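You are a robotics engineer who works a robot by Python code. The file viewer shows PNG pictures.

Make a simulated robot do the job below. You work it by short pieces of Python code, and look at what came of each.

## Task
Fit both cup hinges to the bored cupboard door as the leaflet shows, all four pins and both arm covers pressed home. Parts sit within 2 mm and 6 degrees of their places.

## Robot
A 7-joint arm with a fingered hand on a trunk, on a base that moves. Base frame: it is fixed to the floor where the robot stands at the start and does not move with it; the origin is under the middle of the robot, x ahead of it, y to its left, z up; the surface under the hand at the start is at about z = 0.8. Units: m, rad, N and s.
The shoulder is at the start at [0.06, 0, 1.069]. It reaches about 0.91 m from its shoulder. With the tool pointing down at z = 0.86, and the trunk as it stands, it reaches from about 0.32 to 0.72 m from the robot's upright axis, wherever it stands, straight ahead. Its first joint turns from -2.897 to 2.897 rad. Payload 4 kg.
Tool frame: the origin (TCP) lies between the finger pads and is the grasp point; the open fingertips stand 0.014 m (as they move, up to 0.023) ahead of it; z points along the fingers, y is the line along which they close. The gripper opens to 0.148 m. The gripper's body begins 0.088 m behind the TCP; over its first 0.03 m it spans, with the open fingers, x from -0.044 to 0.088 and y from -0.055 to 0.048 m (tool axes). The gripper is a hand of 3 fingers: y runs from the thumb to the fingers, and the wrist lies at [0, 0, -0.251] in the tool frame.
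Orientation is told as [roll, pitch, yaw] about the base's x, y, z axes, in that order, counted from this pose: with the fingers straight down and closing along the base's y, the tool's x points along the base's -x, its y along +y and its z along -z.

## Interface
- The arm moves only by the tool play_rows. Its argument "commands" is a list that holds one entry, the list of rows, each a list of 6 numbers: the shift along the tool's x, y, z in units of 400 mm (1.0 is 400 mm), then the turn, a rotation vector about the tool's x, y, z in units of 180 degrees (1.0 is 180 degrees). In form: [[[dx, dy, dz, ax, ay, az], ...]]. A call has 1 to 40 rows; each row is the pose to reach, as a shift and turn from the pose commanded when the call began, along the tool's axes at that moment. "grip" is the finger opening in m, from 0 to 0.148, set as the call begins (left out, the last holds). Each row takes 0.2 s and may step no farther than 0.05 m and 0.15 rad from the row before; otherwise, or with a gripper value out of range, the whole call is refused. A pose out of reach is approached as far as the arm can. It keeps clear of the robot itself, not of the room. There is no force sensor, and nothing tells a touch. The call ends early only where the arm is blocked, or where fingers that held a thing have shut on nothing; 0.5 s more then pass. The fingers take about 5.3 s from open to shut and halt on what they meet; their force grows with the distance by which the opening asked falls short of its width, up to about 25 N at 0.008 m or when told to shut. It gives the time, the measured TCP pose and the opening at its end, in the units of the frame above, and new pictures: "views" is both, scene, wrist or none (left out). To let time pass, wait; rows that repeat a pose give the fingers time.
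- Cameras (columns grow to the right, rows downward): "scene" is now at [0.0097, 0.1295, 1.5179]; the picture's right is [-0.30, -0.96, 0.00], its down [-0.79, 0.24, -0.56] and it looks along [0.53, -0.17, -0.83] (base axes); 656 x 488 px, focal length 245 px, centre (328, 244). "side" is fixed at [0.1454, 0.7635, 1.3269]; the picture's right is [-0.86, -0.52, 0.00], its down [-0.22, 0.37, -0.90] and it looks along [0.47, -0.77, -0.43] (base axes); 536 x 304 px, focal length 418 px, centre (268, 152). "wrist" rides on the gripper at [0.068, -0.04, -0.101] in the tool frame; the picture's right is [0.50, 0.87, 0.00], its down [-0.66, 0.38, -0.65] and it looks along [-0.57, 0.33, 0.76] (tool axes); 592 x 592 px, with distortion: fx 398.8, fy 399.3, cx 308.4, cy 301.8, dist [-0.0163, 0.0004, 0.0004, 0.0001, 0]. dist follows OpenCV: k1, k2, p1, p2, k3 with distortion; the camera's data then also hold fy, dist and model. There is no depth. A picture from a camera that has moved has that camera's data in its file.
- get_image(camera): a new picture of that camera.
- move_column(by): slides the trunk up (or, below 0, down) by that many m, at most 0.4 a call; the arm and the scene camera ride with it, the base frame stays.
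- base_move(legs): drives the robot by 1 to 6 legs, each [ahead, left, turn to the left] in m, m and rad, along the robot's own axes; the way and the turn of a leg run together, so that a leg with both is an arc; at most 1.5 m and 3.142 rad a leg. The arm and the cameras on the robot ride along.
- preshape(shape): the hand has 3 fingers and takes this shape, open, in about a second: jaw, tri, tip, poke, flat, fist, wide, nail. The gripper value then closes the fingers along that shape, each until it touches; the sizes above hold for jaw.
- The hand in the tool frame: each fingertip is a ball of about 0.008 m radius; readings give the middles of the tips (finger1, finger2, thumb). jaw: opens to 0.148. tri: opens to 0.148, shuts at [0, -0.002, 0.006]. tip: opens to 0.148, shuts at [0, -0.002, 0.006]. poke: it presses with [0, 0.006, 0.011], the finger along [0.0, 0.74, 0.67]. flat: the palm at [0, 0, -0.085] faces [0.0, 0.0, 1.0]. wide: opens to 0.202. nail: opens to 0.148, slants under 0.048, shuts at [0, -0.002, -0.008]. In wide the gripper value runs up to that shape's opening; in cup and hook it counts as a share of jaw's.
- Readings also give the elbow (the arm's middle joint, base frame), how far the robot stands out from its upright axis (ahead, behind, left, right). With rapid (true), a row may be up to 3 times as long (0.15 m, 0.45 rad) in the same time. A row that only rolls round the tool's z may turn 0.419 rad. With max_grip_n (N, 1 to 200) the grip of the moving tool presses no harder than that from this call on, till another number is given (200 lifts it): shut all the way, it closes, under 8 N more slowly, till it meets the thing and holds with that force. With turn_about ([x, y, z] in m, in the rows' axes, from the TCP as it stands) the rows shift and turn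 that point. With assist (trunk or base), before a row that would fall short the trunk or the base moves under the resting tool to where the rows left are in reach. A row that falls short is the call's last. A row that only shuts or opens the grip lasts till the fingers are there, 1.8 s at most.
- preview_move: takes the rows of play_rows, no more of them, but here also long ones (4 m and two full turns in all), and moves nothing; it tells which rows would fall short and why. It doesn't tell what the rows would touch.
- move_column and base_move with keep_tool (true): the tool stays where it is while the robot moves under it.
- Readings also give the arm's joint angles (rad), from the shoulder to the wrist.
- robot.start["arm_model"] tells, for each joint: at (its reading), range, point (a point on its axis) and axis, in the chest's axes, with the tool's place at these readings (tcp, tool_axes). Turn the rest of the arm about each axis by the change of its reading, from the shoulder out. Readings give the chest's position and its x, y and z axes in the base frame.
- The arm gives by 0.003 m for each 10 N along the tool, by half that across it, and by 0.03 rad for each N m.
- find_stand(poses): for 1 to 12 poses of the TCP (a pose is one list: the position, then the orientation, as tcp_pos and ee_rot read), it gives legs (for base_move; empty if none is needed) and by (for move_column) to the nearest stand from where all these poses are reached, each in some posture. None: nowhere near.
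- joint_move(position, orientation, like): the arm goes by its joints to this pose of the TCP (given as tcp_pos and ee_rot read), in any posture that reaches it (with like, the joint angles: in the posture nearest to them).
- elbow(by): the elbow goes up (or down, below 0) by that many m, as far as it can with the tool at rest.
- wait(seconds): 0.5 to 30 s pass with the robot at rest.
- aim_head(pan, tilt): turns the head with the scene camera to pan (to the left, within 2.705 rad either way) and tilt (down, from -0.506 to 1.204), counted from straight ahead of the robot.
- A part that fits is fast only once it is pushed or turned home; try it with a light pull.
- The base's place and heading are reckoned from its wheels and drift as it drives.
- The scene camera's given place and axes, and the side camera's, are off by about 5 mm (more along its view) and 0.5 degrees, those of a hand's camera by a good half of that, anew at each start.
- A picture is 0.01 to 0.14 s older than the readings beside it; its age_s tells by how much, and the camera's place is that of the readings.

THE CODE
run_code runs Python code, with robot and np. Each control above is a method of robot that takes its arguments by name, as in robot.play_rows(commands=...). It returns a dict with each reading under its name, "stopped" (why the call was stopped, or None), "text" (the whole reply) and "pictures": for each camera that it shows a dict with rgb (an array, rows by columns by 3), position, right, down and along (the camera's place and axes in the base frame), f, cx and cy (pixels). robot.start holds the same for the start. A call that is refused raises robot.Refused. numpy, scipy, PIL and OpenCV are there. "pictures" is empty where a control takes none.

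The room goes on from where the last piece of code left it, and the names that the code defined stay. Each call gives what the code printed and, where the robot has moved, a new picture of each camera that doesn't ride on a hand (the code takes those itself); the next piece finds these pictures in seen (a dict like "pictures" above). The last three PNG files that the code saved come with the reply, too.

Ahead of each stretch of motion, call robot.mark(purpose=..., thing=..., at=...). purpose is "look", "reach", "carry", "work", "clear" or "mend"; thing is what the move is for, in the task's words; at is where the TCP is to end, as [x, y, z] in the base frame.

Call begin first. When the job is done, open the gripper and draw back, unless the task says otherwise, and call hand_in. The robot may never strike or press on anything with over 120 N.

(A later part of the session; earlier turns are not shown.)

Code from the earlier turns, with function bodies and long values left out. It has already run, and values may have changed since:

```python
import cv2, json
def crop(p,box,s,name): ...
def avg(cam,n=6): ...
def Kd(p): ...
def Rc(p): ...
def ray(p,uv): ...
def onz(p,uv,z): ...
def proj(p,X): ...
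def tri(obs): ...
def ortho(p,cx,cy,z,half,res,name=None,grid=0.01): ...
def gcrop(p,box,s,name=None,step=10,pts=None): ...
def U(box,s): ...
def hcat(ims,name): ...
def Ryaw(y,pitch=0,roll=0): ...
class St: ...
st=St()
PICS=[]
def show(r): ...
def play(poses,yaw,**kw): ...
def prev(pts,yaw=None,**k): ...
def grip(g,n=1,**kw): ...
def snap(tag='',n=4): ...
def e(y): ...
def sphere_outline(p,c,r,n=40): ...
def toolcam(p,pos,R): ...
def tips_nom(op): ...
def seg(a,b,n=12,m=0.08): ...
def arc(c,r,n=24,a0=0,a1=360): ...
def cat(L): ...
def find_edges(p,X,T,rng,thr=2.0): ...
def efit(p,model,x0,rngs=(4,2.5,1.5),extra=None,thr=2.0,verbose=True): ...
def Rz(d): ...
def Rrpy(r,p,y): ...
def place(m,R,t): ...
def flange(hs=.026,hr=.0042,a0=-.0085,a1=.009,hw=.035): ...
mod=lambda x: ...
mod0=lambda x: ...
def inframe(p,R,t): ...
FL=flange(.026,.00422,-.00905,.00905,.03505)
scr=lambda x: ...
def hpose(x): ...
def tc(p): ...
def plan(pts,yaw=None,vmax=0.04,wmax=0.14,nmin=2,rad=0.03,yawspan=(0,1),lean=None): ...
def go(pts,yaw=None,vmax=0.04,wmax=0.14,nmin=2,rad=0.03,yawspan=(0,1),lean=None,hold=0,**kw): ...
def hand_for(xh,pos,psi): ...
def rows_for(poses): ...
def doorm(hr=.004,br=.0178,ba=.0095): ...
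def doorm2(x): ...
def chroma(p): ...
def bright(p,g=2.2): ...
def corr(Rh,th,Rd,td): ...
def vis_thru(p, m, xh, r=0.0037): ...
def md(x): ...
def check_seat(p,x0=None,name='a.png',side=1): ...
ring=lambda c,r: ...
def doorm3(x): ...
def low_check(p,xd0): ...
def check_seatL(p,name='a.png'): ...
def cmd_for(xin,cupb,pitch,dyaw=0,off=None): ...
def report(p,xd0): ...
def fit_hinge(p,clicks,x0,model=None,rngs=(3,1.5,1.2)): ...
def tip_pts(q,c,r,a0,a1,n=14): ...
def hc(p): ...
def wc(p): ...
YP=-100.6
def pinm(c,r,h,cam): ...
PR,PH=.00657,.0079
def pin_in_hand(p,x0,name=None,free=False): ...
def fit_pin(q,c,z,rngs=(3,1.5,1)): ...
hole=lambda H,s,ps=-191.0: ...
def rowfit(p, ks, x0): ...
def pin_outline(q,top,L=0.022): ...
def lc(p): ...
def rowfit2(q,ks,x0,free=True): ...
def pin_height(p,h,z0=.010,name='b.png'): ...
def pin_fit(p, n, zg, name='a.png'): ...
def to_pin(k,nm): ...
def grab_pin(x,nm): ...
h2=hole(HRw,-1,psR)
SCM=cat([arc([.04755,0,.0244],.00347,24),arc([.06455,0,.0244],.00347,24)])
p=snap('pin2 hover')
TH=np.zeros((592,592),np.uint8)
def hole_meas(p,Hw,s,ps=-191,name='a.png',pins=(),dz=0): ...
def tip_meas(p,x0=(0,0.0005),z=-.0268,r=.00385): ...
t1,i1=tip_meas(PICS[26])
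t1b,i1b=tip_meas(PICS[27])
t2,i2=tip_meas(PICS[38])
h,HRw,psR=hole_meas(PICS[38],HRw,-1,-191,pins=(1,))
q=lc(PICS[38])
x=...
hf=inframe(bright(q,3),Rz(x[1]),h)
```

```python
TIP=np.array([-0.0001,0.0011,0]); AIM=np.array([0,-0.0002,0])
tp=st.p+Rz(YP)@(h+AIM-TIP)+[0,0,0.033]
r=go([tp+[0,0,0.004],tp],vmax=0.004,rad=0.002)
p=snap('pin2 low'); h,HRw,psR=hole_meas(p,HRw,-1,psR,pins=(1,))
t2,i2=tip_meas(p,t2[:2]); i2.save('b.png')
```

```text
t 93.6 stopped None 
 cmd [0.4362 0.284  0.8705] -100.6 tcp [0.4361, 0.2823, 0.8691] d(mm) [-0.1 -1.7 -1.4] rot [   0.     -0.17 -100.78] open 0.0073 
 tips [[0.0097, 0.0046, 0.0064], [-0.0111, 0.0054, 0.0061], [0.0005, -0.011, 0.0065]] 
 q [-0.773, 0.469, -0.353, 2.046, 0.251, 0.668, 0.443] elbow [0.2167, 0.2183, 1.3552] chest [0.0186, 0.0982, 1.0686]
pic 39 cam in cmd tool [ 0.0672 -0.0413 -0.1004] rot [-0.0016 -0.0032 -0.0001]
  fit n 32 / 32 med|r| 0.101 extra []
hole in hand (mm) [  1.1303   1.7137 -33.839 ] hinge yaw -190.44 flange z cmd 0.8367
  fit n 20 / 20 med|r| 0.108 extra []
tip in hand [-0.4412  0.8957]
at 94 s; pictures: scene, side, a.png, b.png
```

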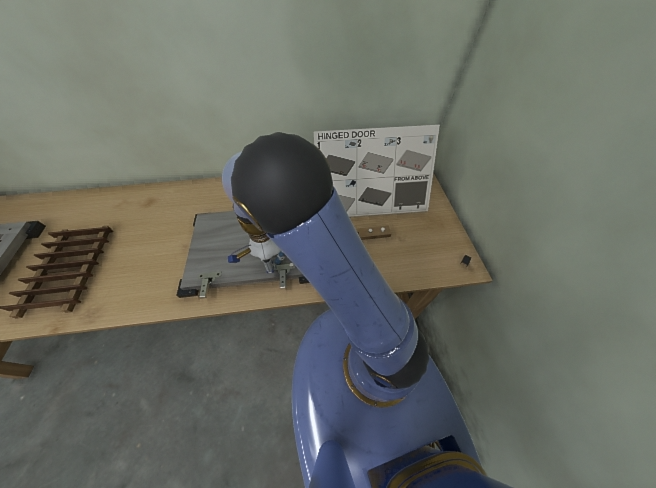

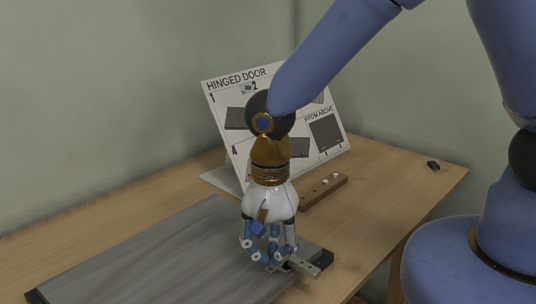

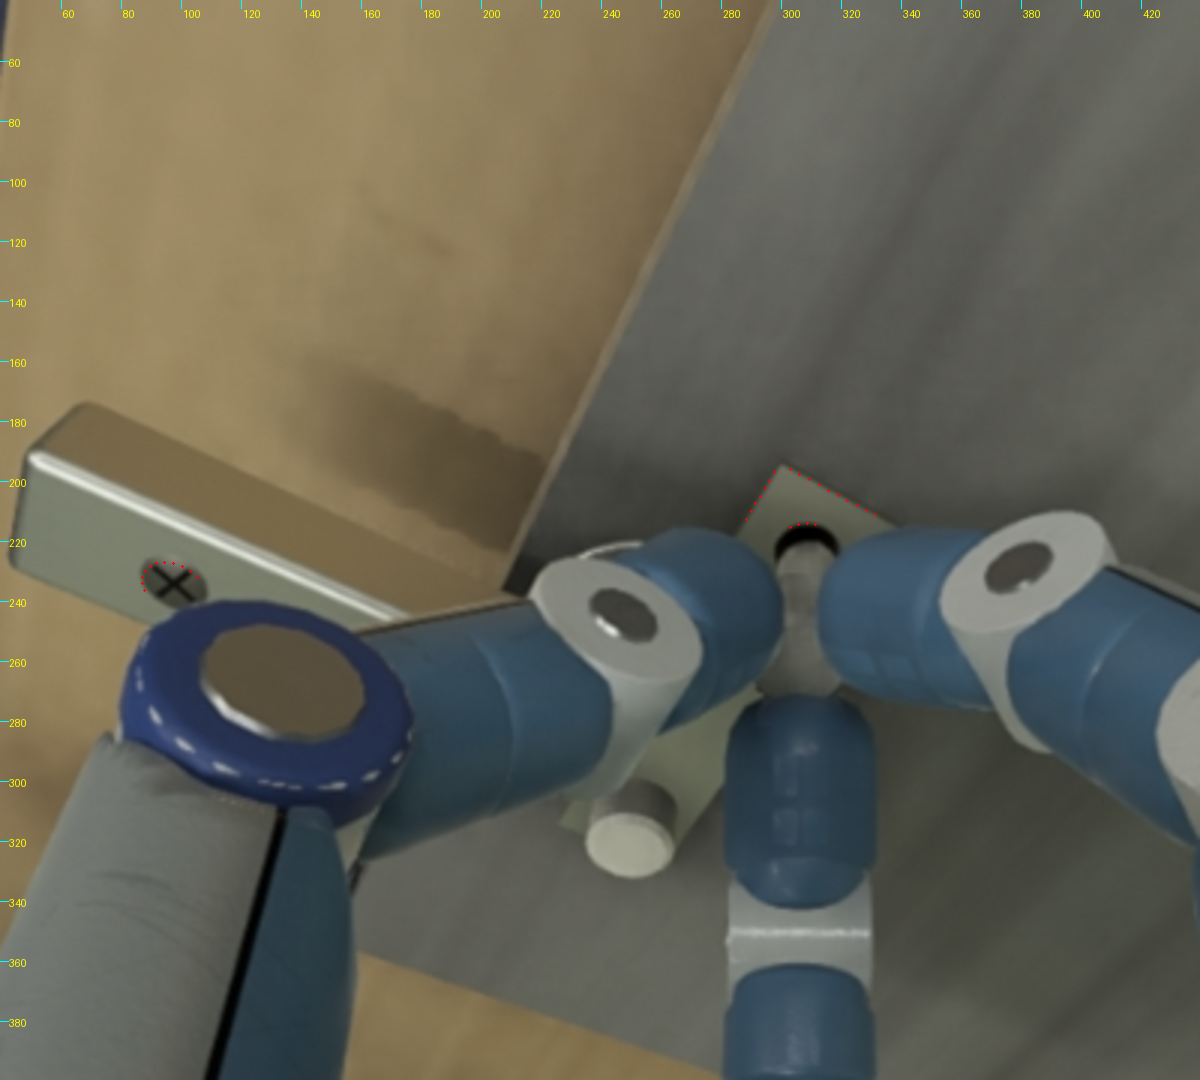

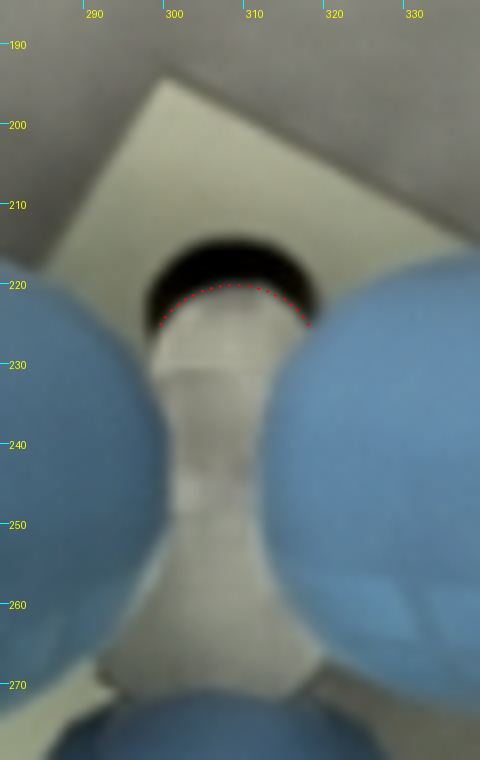

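```python
def track(pref,href,ps,p,h0,name='a.png',pin_other=True):
    # edges found in the reference picture are laid on their known planes, then found again in p
    qr=lc(pref); R=Rz(ps-YP); o=href+0.026*R[:,1]
    parts=[FL,SCM,seg([.0323,-.1,-.0014],[.0323,-.03,-.0014],25),seg([.0801,-.006,.023],[.0801,.006,.023],10),seg([.078,.0078,.0228],[.06,.0078,.0228],10),seg([.078,-.008,.0112],[.04,-.008,.0112],20)]
    if pin_other: parts.append(arc([0,.026,.0079],PR,32))
    X,T=place(cat(parts),R,o); uv,n,ok=find_edges(qr,X,T,2.0,4.0)
    def free(pp,uv):
        a=pp['rgb'].astype(float); blue=(cv2.dilate(((a[...,2]-a[...,0])>12).astype(np.uint8),np.ones((7,7),np.uint8))>0); th=TH>0
        th=th.copy(); th[303:345,225:272]=False; ui=np.clip(uv.round().astype(int),0,591); return ~(blue|th)[ui[:,1],ui[:,0]]
    ok&=free(pref,uv)
    X=np.array([onz(qr,u,x[2]) for u,x in zip(uv[ok],X[ok])])-href; T=T[ok]
    q=lc(p); k=free(p,proj(q,X+h0)); m=(X[k],T[k])
    x,_=efit(q,lambda x:place(m,Rz(x[3]),x[:3]),[*h0,0],(4,2,1.2),extra=lambda x:[x[3]*2])
    print('hole in hand (mm)',x[:3]*1000,'dyaw %.2f'%x[3],'flange z cmd %.4f'%(p['cp'][2]+x[2]))
    if name: gcrop(p,(20,40,420,400),3,name,20,proj(q,place(m,Rz(x[3]),x[:3])[0]))
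    return x[:3]
href,HRw,psR=hole_meas(PICS[38],HRw,-1,-191.2,None,pins=(1,))
h=track(PICS[38],href,psR,PICS[39],h)
```

```text
fit n 93 / 96 med|r| 0.081 extra []
hole in hand (mm) [ -1.5594  -0.1352 -45.1554] hinge yaw -191.20 flange z cmd 0.8375
  fit n 83 / 87 med|r| 0.105 extra [-0.5]
hole in hand (mm) [  0.6434   1.4204 -32.8161] dyaw -0.25 flange z cmd 0.8377
at 94 s; pictures: a.png
```

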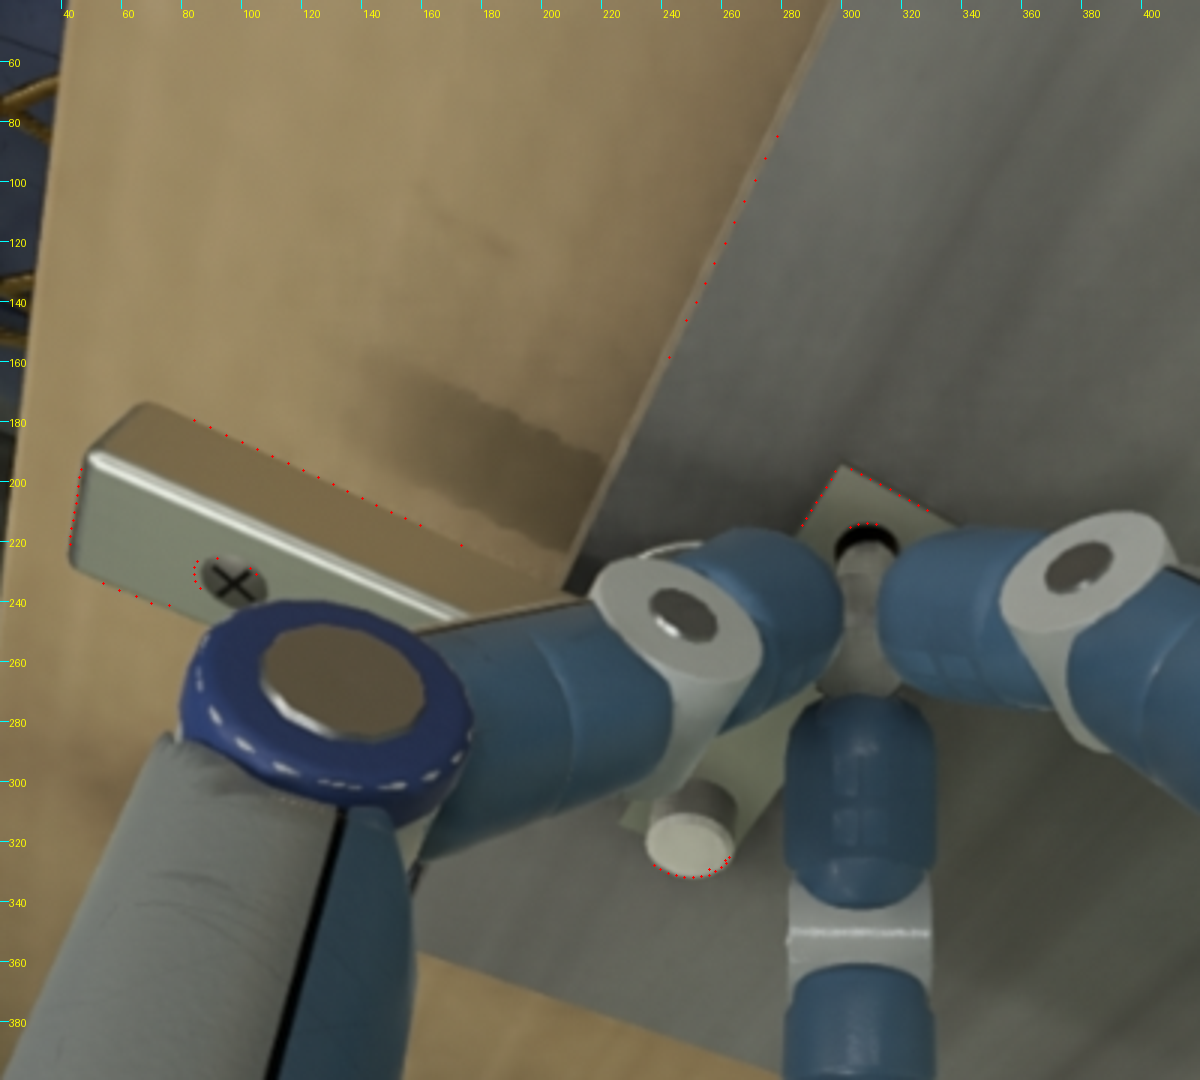

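```python
tp=st.p+Rz(YP)@[0.00065,0.0001,0]+[0,0,h[2]+0.0245]
r=go([tp+[0,0,0.007],tp],vmax=0.002,rad=0.001)
p=snap('pin2 started'); h=track(PICS[38],href,psR,p,np.array([0,.0012,-.025]))
hcat([gcrop(bright(p_,1.6),(283,200,335,280),10,None,10) for p_ in (PICS[37],PICS[39],p)],'b.png')
crop(avg('side'),(230,210,320,300),12,'c.png')
```

```text
t 95.0 stopped None 
 cmd [0.4362 0.2834 0.8622] -100.6 tcp [0.4363, 0.2821, 0.8636] d(mm) [ 0.1 -1.3  1.4] rot [   0.     -0.06 -100.78] open 0.0087 
 tips [[0.0097, 0.0046, 0.0064], [-0.0111, 0.0054, 0.0061], [0.0007, -0.0123, 0.0047]] 
 q [-0.764, 0.483, -0.346, 2.051, 0.26, 0.648, 0.433] elbow [0.2205, 0.2181, 1.3496] chest [0.0185, 0.0981, 1.0687]
pic 40 cam in cmd tool [ 0.0676 -0.0399 -0.102 ] rot [-0.0016 -0.0004 -0.0008]
  fit n 69 / 75 med|r| 0.135 extra [-0.35]
hole in hand (mm) [ -0.4553   1.0239 -25.9909] dyaw -0.17 flange z cmd 0.8362
at 95 s; pictures: scene, side, a.png, b.png, c.png
```

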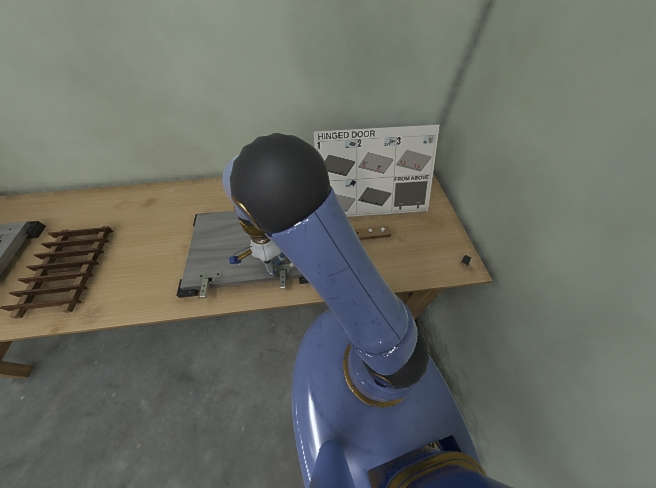

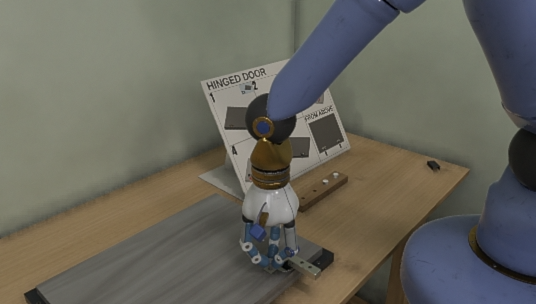

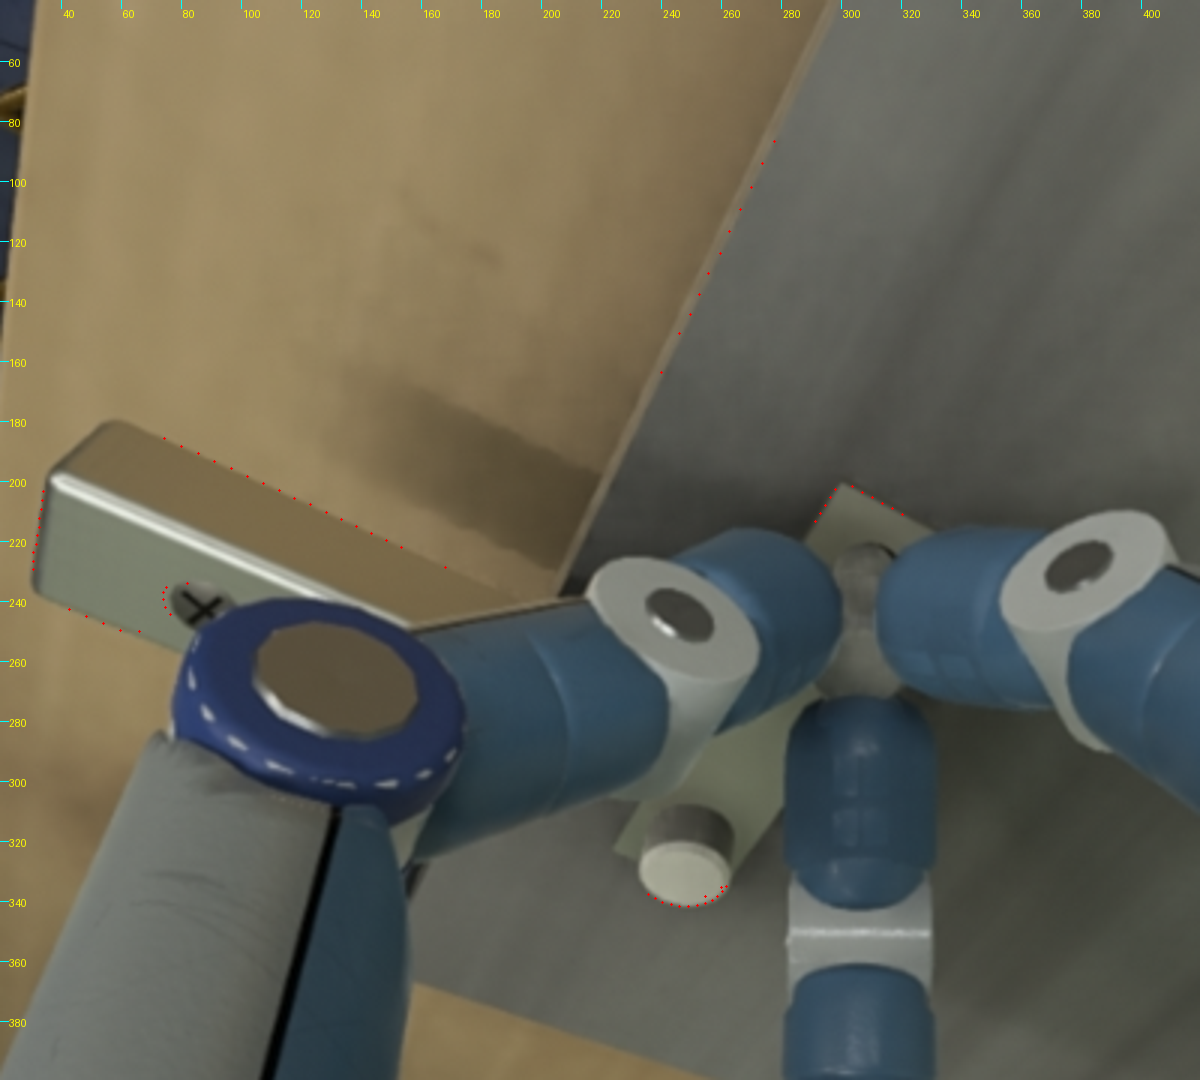

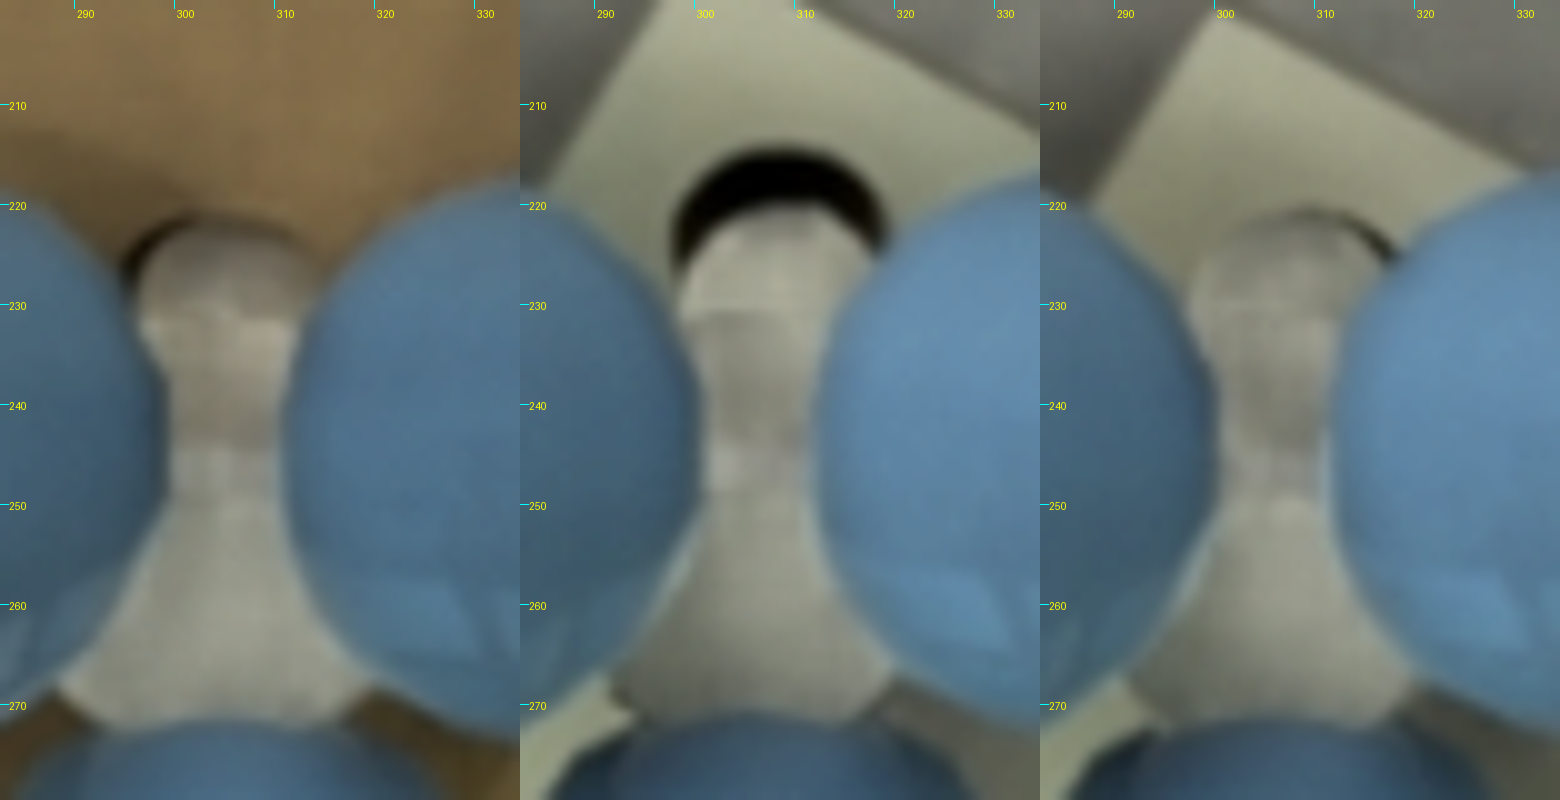

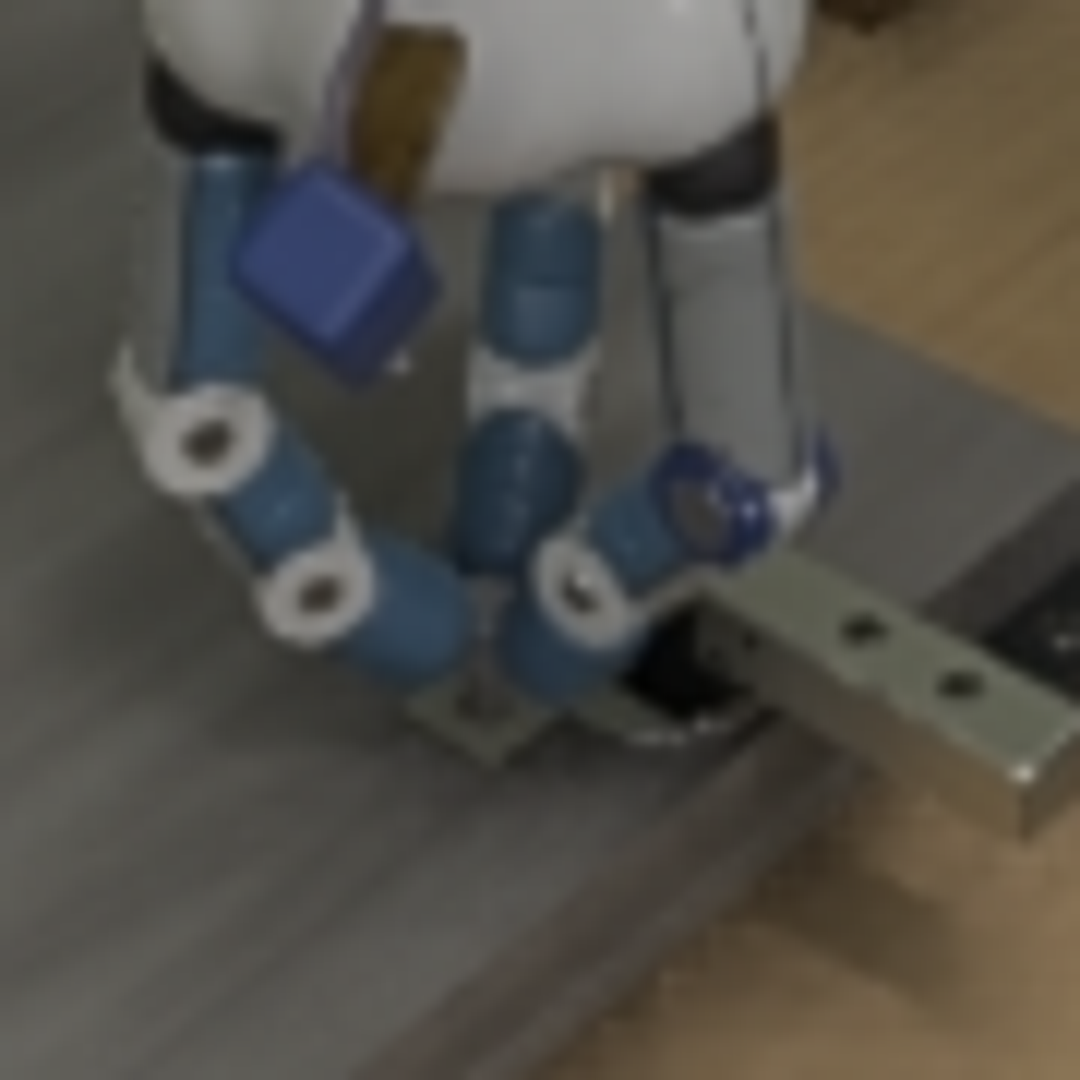

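```python
tp=st.p+Rz(YP)@[-0.001,0.0005,0]+[0,0,-0.008]
robot.mark(purpose='work',thing='second pin',at=tp.tolist())
r=go([tp+[0,0,0.006],tp],vmax=0.002,rad=0.001)
p=snap('pin2 pushed'); h=track(PICS[38],href,psR,p,np.array([0.0005,.0005,0.8368-r['tcp_pos'][2]]))
hcat([gcrop(bright(p_,1.6),(283,200,335,280),10,None,10) for p_ in (PICS[29],PICS[40],p)],'b.png')
crop(avg('side'),(230,210,320,300),12,'c.png')
```

```text
t 96.6 stopped None 
 cmd [0.4368 0.2842 0.8542] -100.6 tcp [0.4377, 0.2825, 0.8573] d(mm) [ 0.9 -1.7  3.1] rot [   0.06   -0.06 -100.78] open 0.0088 
 tips [[0.0092, 0.0048, 0.0059], [-0.011, 0.006, 0.0047], [-0.0001, -0.0111, 0.0049]] 
 q [-0.761, 0.501, -0.339, 2.047, 0.267, 0.635, 0.429] elbow [0.2246, 0.2221, 1.3467] chest [0.0181, 0.098, 1.0687]
pic 41 cam in cmd tool [ 0.0682 -0.0405 -0.1038] rot [-0.0011 -0.0032  0.0011]
  fit n 47 / 55 med|r| 0.122 extra [0.4]
hole in hand (mm) [  2.0107  -0.2025 -21.7481] dyaw 0.20 flange z cmd 0.8325
at 97 s; pictures: scene, side, a.png, b.png, c.png
```

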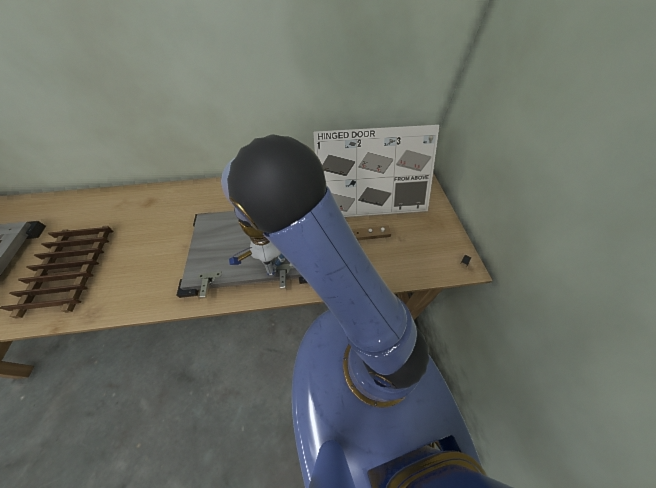

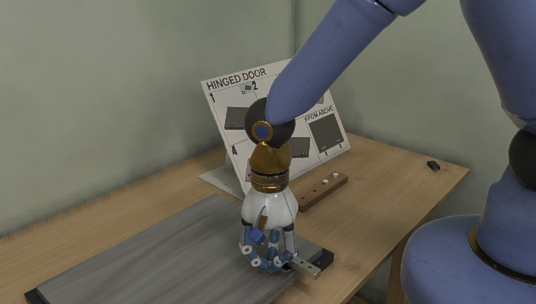

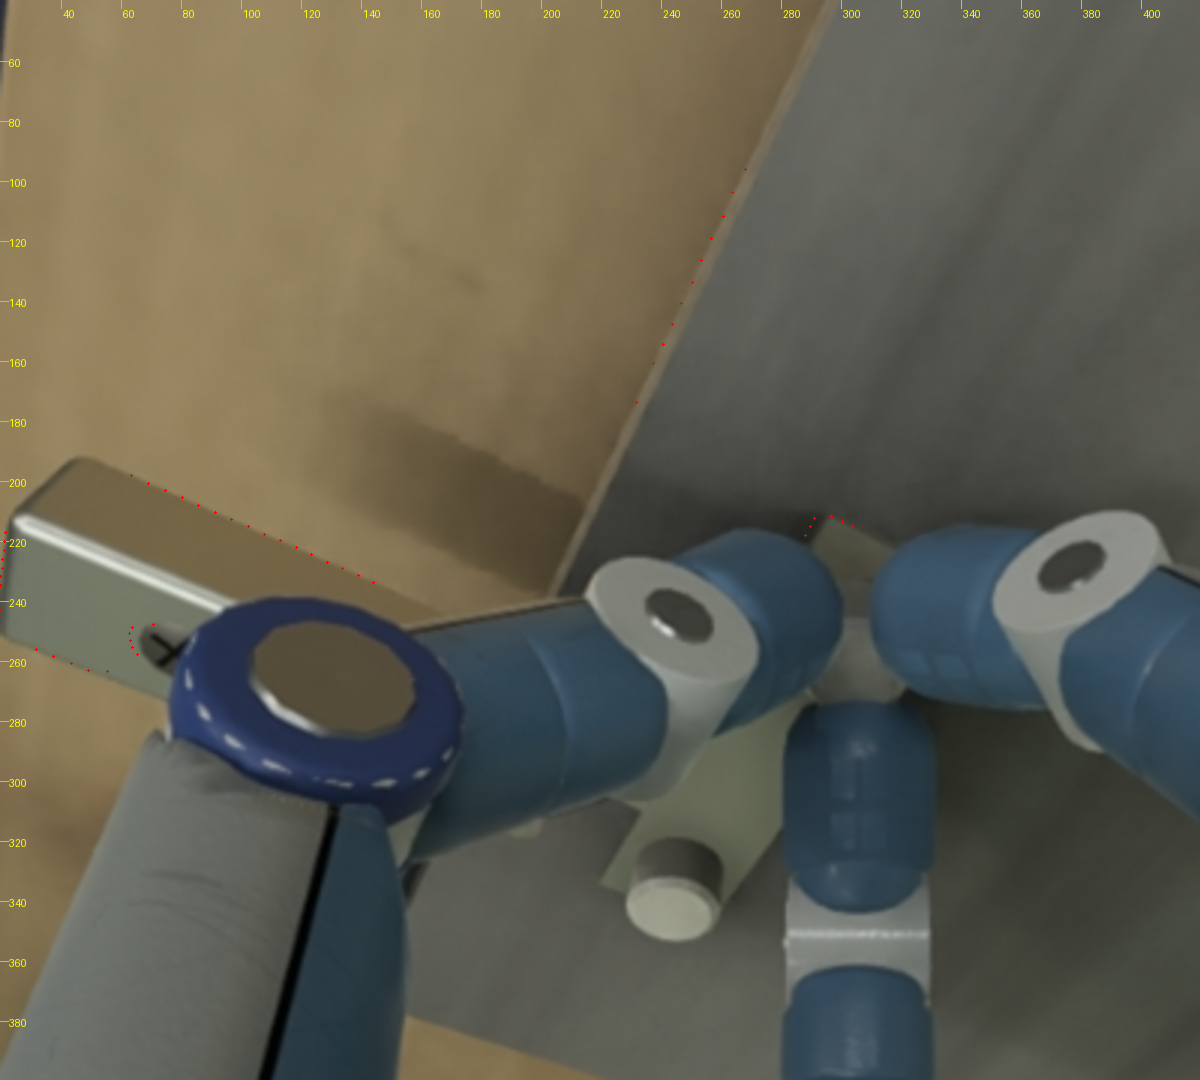

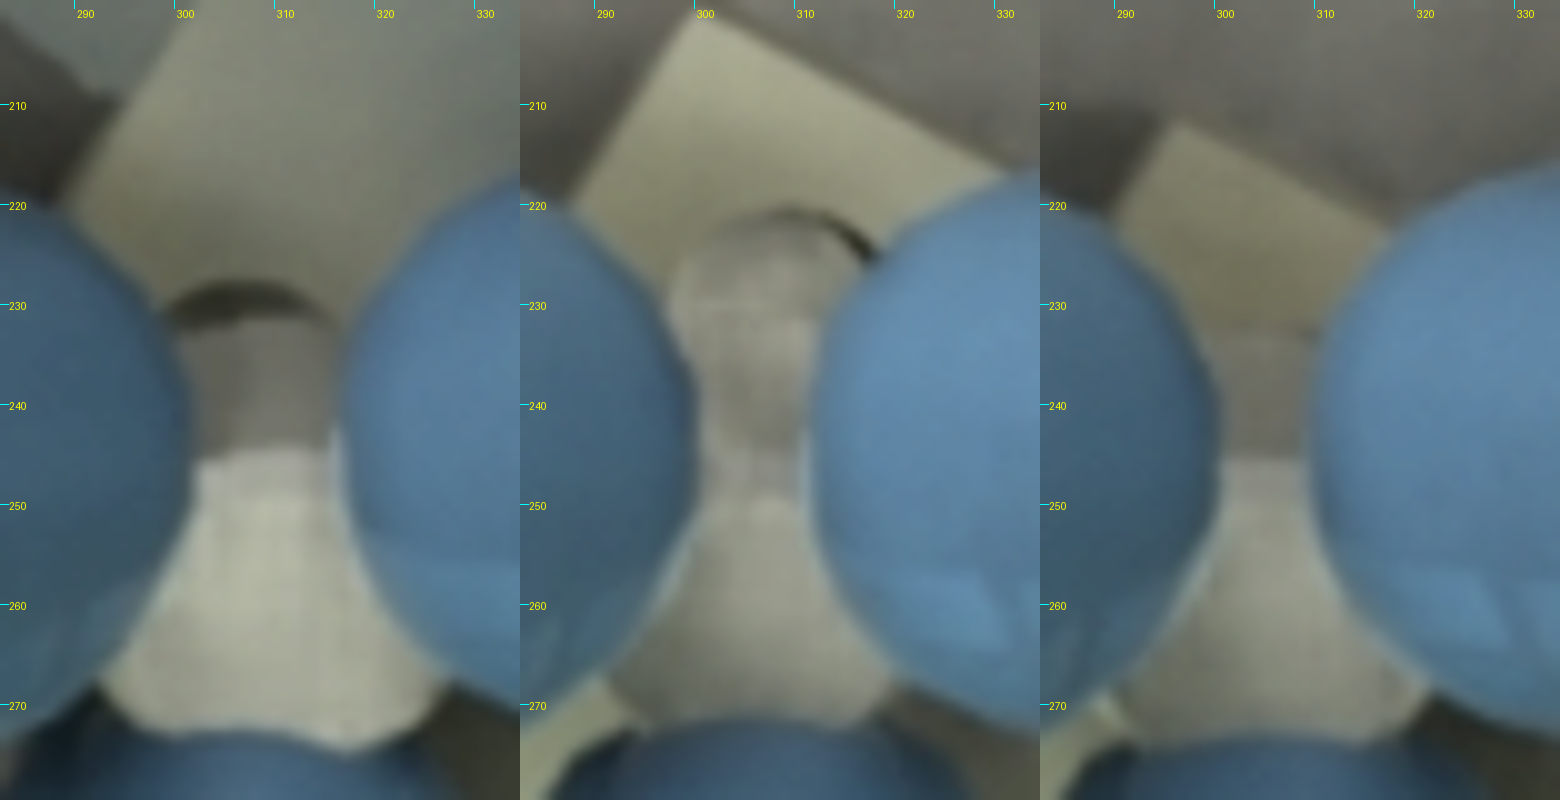

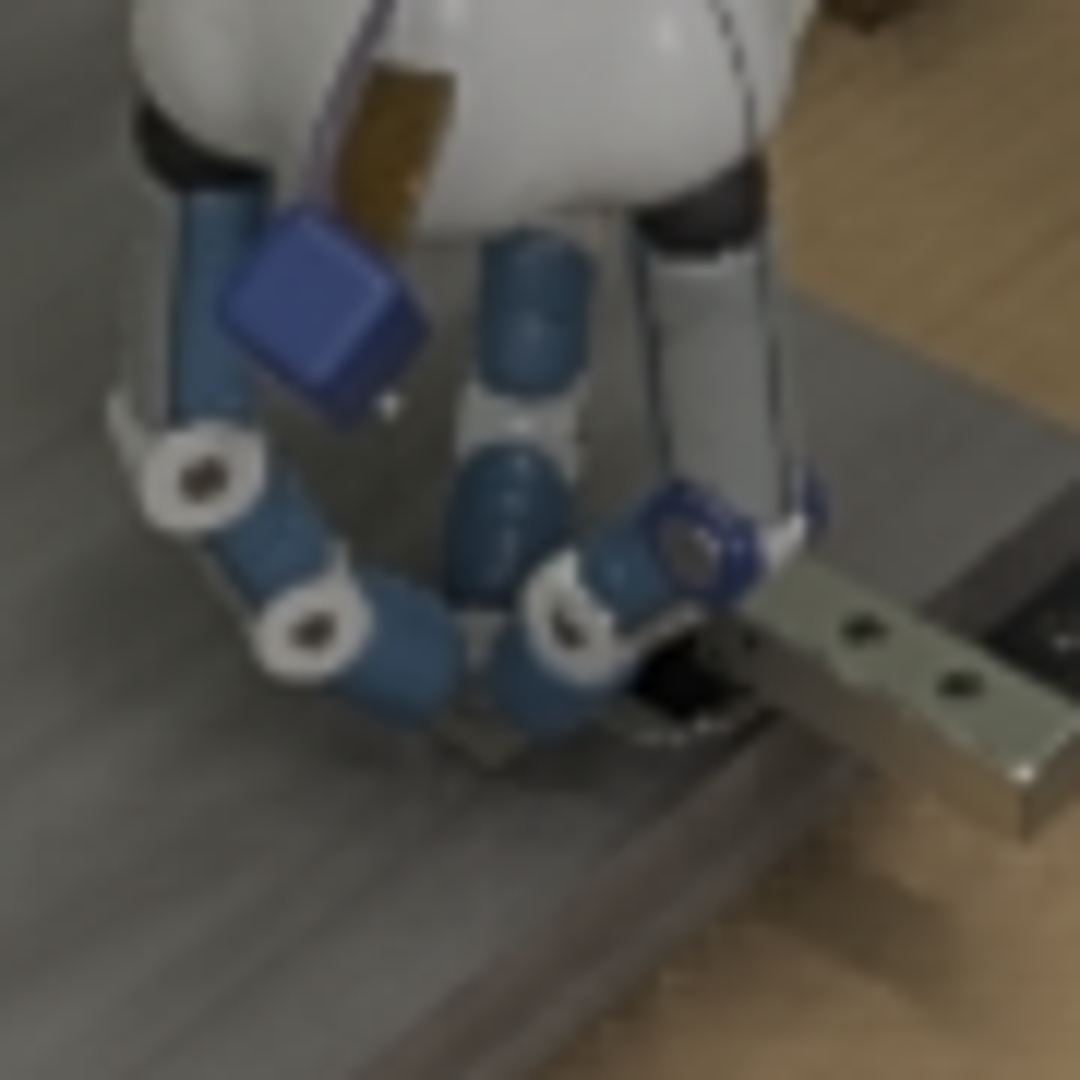

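```python
def release_and_rise(zf,dxy=(0,0)):
    a=st.p+[0,0,0.002]; b=st.p+Rz(YP)@[dxy[0],dxy[1],0]; b[2]=zf+0.033
    poses=[(st.p+[0,0,0.001],st.R),(a,st.R),(a,st.R),(a+[0,0,0.001],st.R)]+[(a+[0,0,.001]+(b-a-[0,0,.001])*s,st.R) for s in (0.25,0.6,0.88,1)]
    return play(poses,st.yaw,grip=0.018)
zf=0.8375
r=release_and_rise(zf,(0.001,-0.0003))
p=snap('pin2 free'); h=track(PICS[38],href,psR,p,np.array([0.0005,.0003,-.033]))
pin_height(p,h,.012)
```

```text
t 99.2 stopped None 
 cmd [0.4364 0.2833 0.8705] -100.6 tcp [0.438, 0.2826, 0.8699] d(mm) [ 1.6 -0.7 -0.6] rot [   0.     -0.17 -100.78] open 0.0192 
 tips [[0.0143, 0.0085, 0.0054], [-0.0152, 0.0078, 0.0065], [0.0006, -0.0172, 0.0062]] 
 q [-0.77, 0.469, -0.349, 2.044, 0.248, 0.67, 0.445] elbow [0.2173, 0.2201, 1.3506] chest [0.0186, 0.0982, 1.0686]
pic 42 cam in cmd tool [ 0.0674 -0.0406 -0.101 ] rot [-0.0002 -0.0029  0.0008]
  fit n 81 / 86 med|r| 0.111 extra [-0.47]
hole in hand (mm) [  0.8827   0.6736 -33.2424] dyaw -0.24 flange z cmd 0.8373
  fit n 30 / 32 med|r| 0.164 extra []
pin top over flange 12.18 mm, sideways -0.27 mm
at 99 s; pictures: scene, side, a.png, b.png
```

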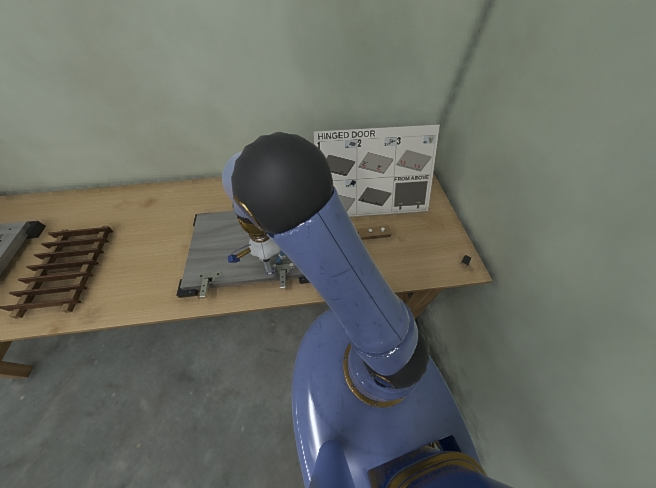

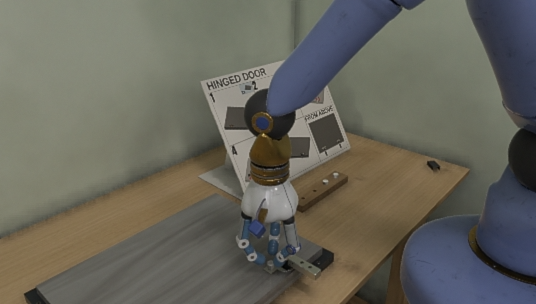

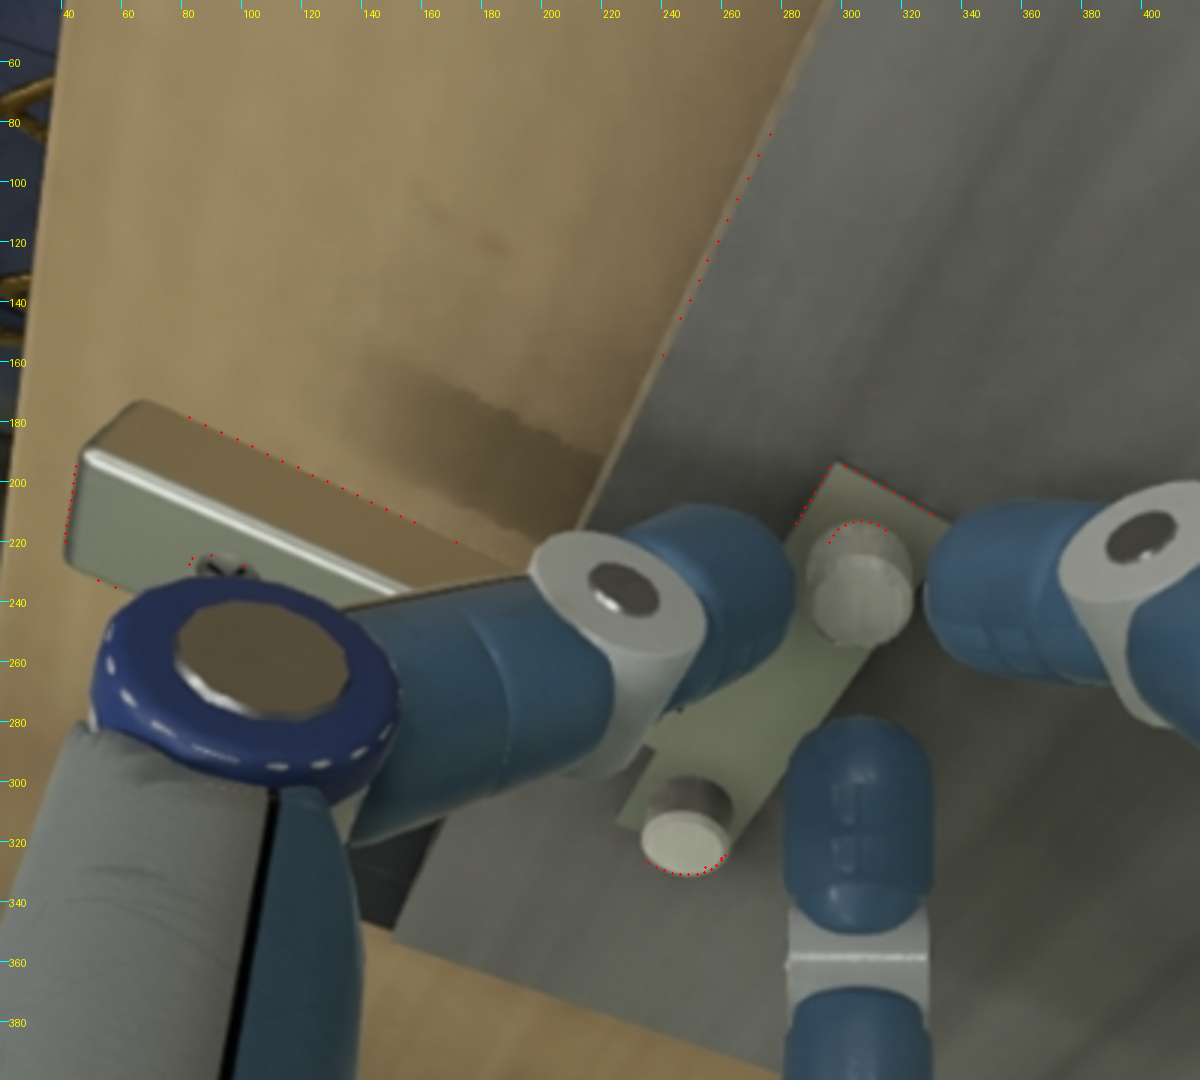

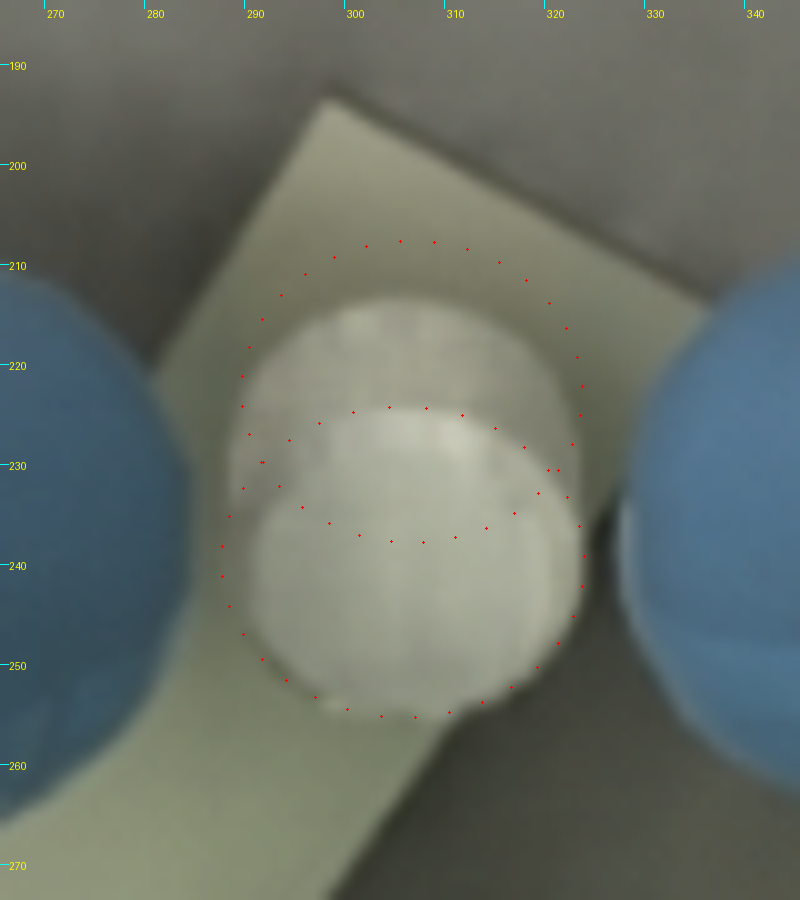

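```python
def press_pin(h,zf,nm):
    top=st.p+Rz(YP)@((h-[0.0003,0.0002,0])*[1,1,0]); tp=np.array([top[0],top[1],zf+0.0085])
    robot.mark(purpose='work',thing=nm,at=tp.tolist())
    zs=zf+np.array([33,32.8,32.5,31.5,29.5,27,24,21,18,15,12.5,10.5,9.2,8.5])/1000
    r=play([(np.array([top[0],top[1],z]),st.R) for z in zs],st.yaw,grip=0.0,max_grip_n=200)
    print('hand over flange under load (mm)',(r['tcp_pos'][2]-zf)*1000)
    return r
def rise(zf,nm,g=0.022):
    robot.mark(purpose='clear',thing=nm,at=[st.p[0],st.p[1],zf+0.055])
    r=go([[st.p[0],st.p[1],zf+0.055]],vmax=0.012,grip=g); return snap(nm+' after')
r=press_pin(h,zf,'second pin')
p=rise(zf,'second pin')
h,HRw,psR=hole_meas(p,HRw,-1,psR,pins=(1,-1))
pin_height(p,h,.009)
```

```text
t 103.1 stopped None 
 cmd [0.4367 0.2827 0.846 ] -100.6 tcp [0.439, 0.2813, 0.8574] d(mm) [ 2.3 -1.4 11.4] rot [   0.46    0.17 -100.84] open 0.0 
 tips [[0.006, 0.0012, 0.006], [-0.0074, 0.0013, 0.0075], [0.0006, -0.007, 0.0063]] 
 q [-0.75, 0.497, -0.335, 2.047, 0.267, 0.632, 0.424] elbow [0.2269, 0.221, 1.3462] chest [0.0163, 0.0984, 1.0689]
hand over flange under load (mm) 19.900000000000027
t 104.8 stopped None 
 cmd [0.4367 0.2827 0.8925] -100.6 tcp [0.4372, 0.2816, 0.8917] d(mm) [ 0.5 -1.1 -0.8] rot [   0.     -0.06 -100.61] open 0.0225 
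 tips [[0.0165, 0.0101, 0.0061], [-0.017, 0.0097, 0.0066], [-0.0003, -0.0194, 0.0064]] 
 q [-0.81, 0.428, -0.398, 2.032, 0.241, 0.728, 0.447] elbow [0.2034, 0.2122, 1.3599] chest [0.019, 0.0995, 1.0689]
pic 43 cam in cmd tool [ 0.0679 -0.04   -0.1013] rot [-0.0007 -0.0006  0.0021]
  fit n 70 / 75 med|r| 0.017 extra []
hole in hand (mm) [  0.2275   0.1527 -56.2162] hinge yaw -191.27 flange z cmd 0.8363
  fit n 32 / 32 med|r| 0.15 extra []
pin top over flange 7.59 mm, sideways -0.29 mm
at 105 s; pictures: scene, side, a.png, b.png
```

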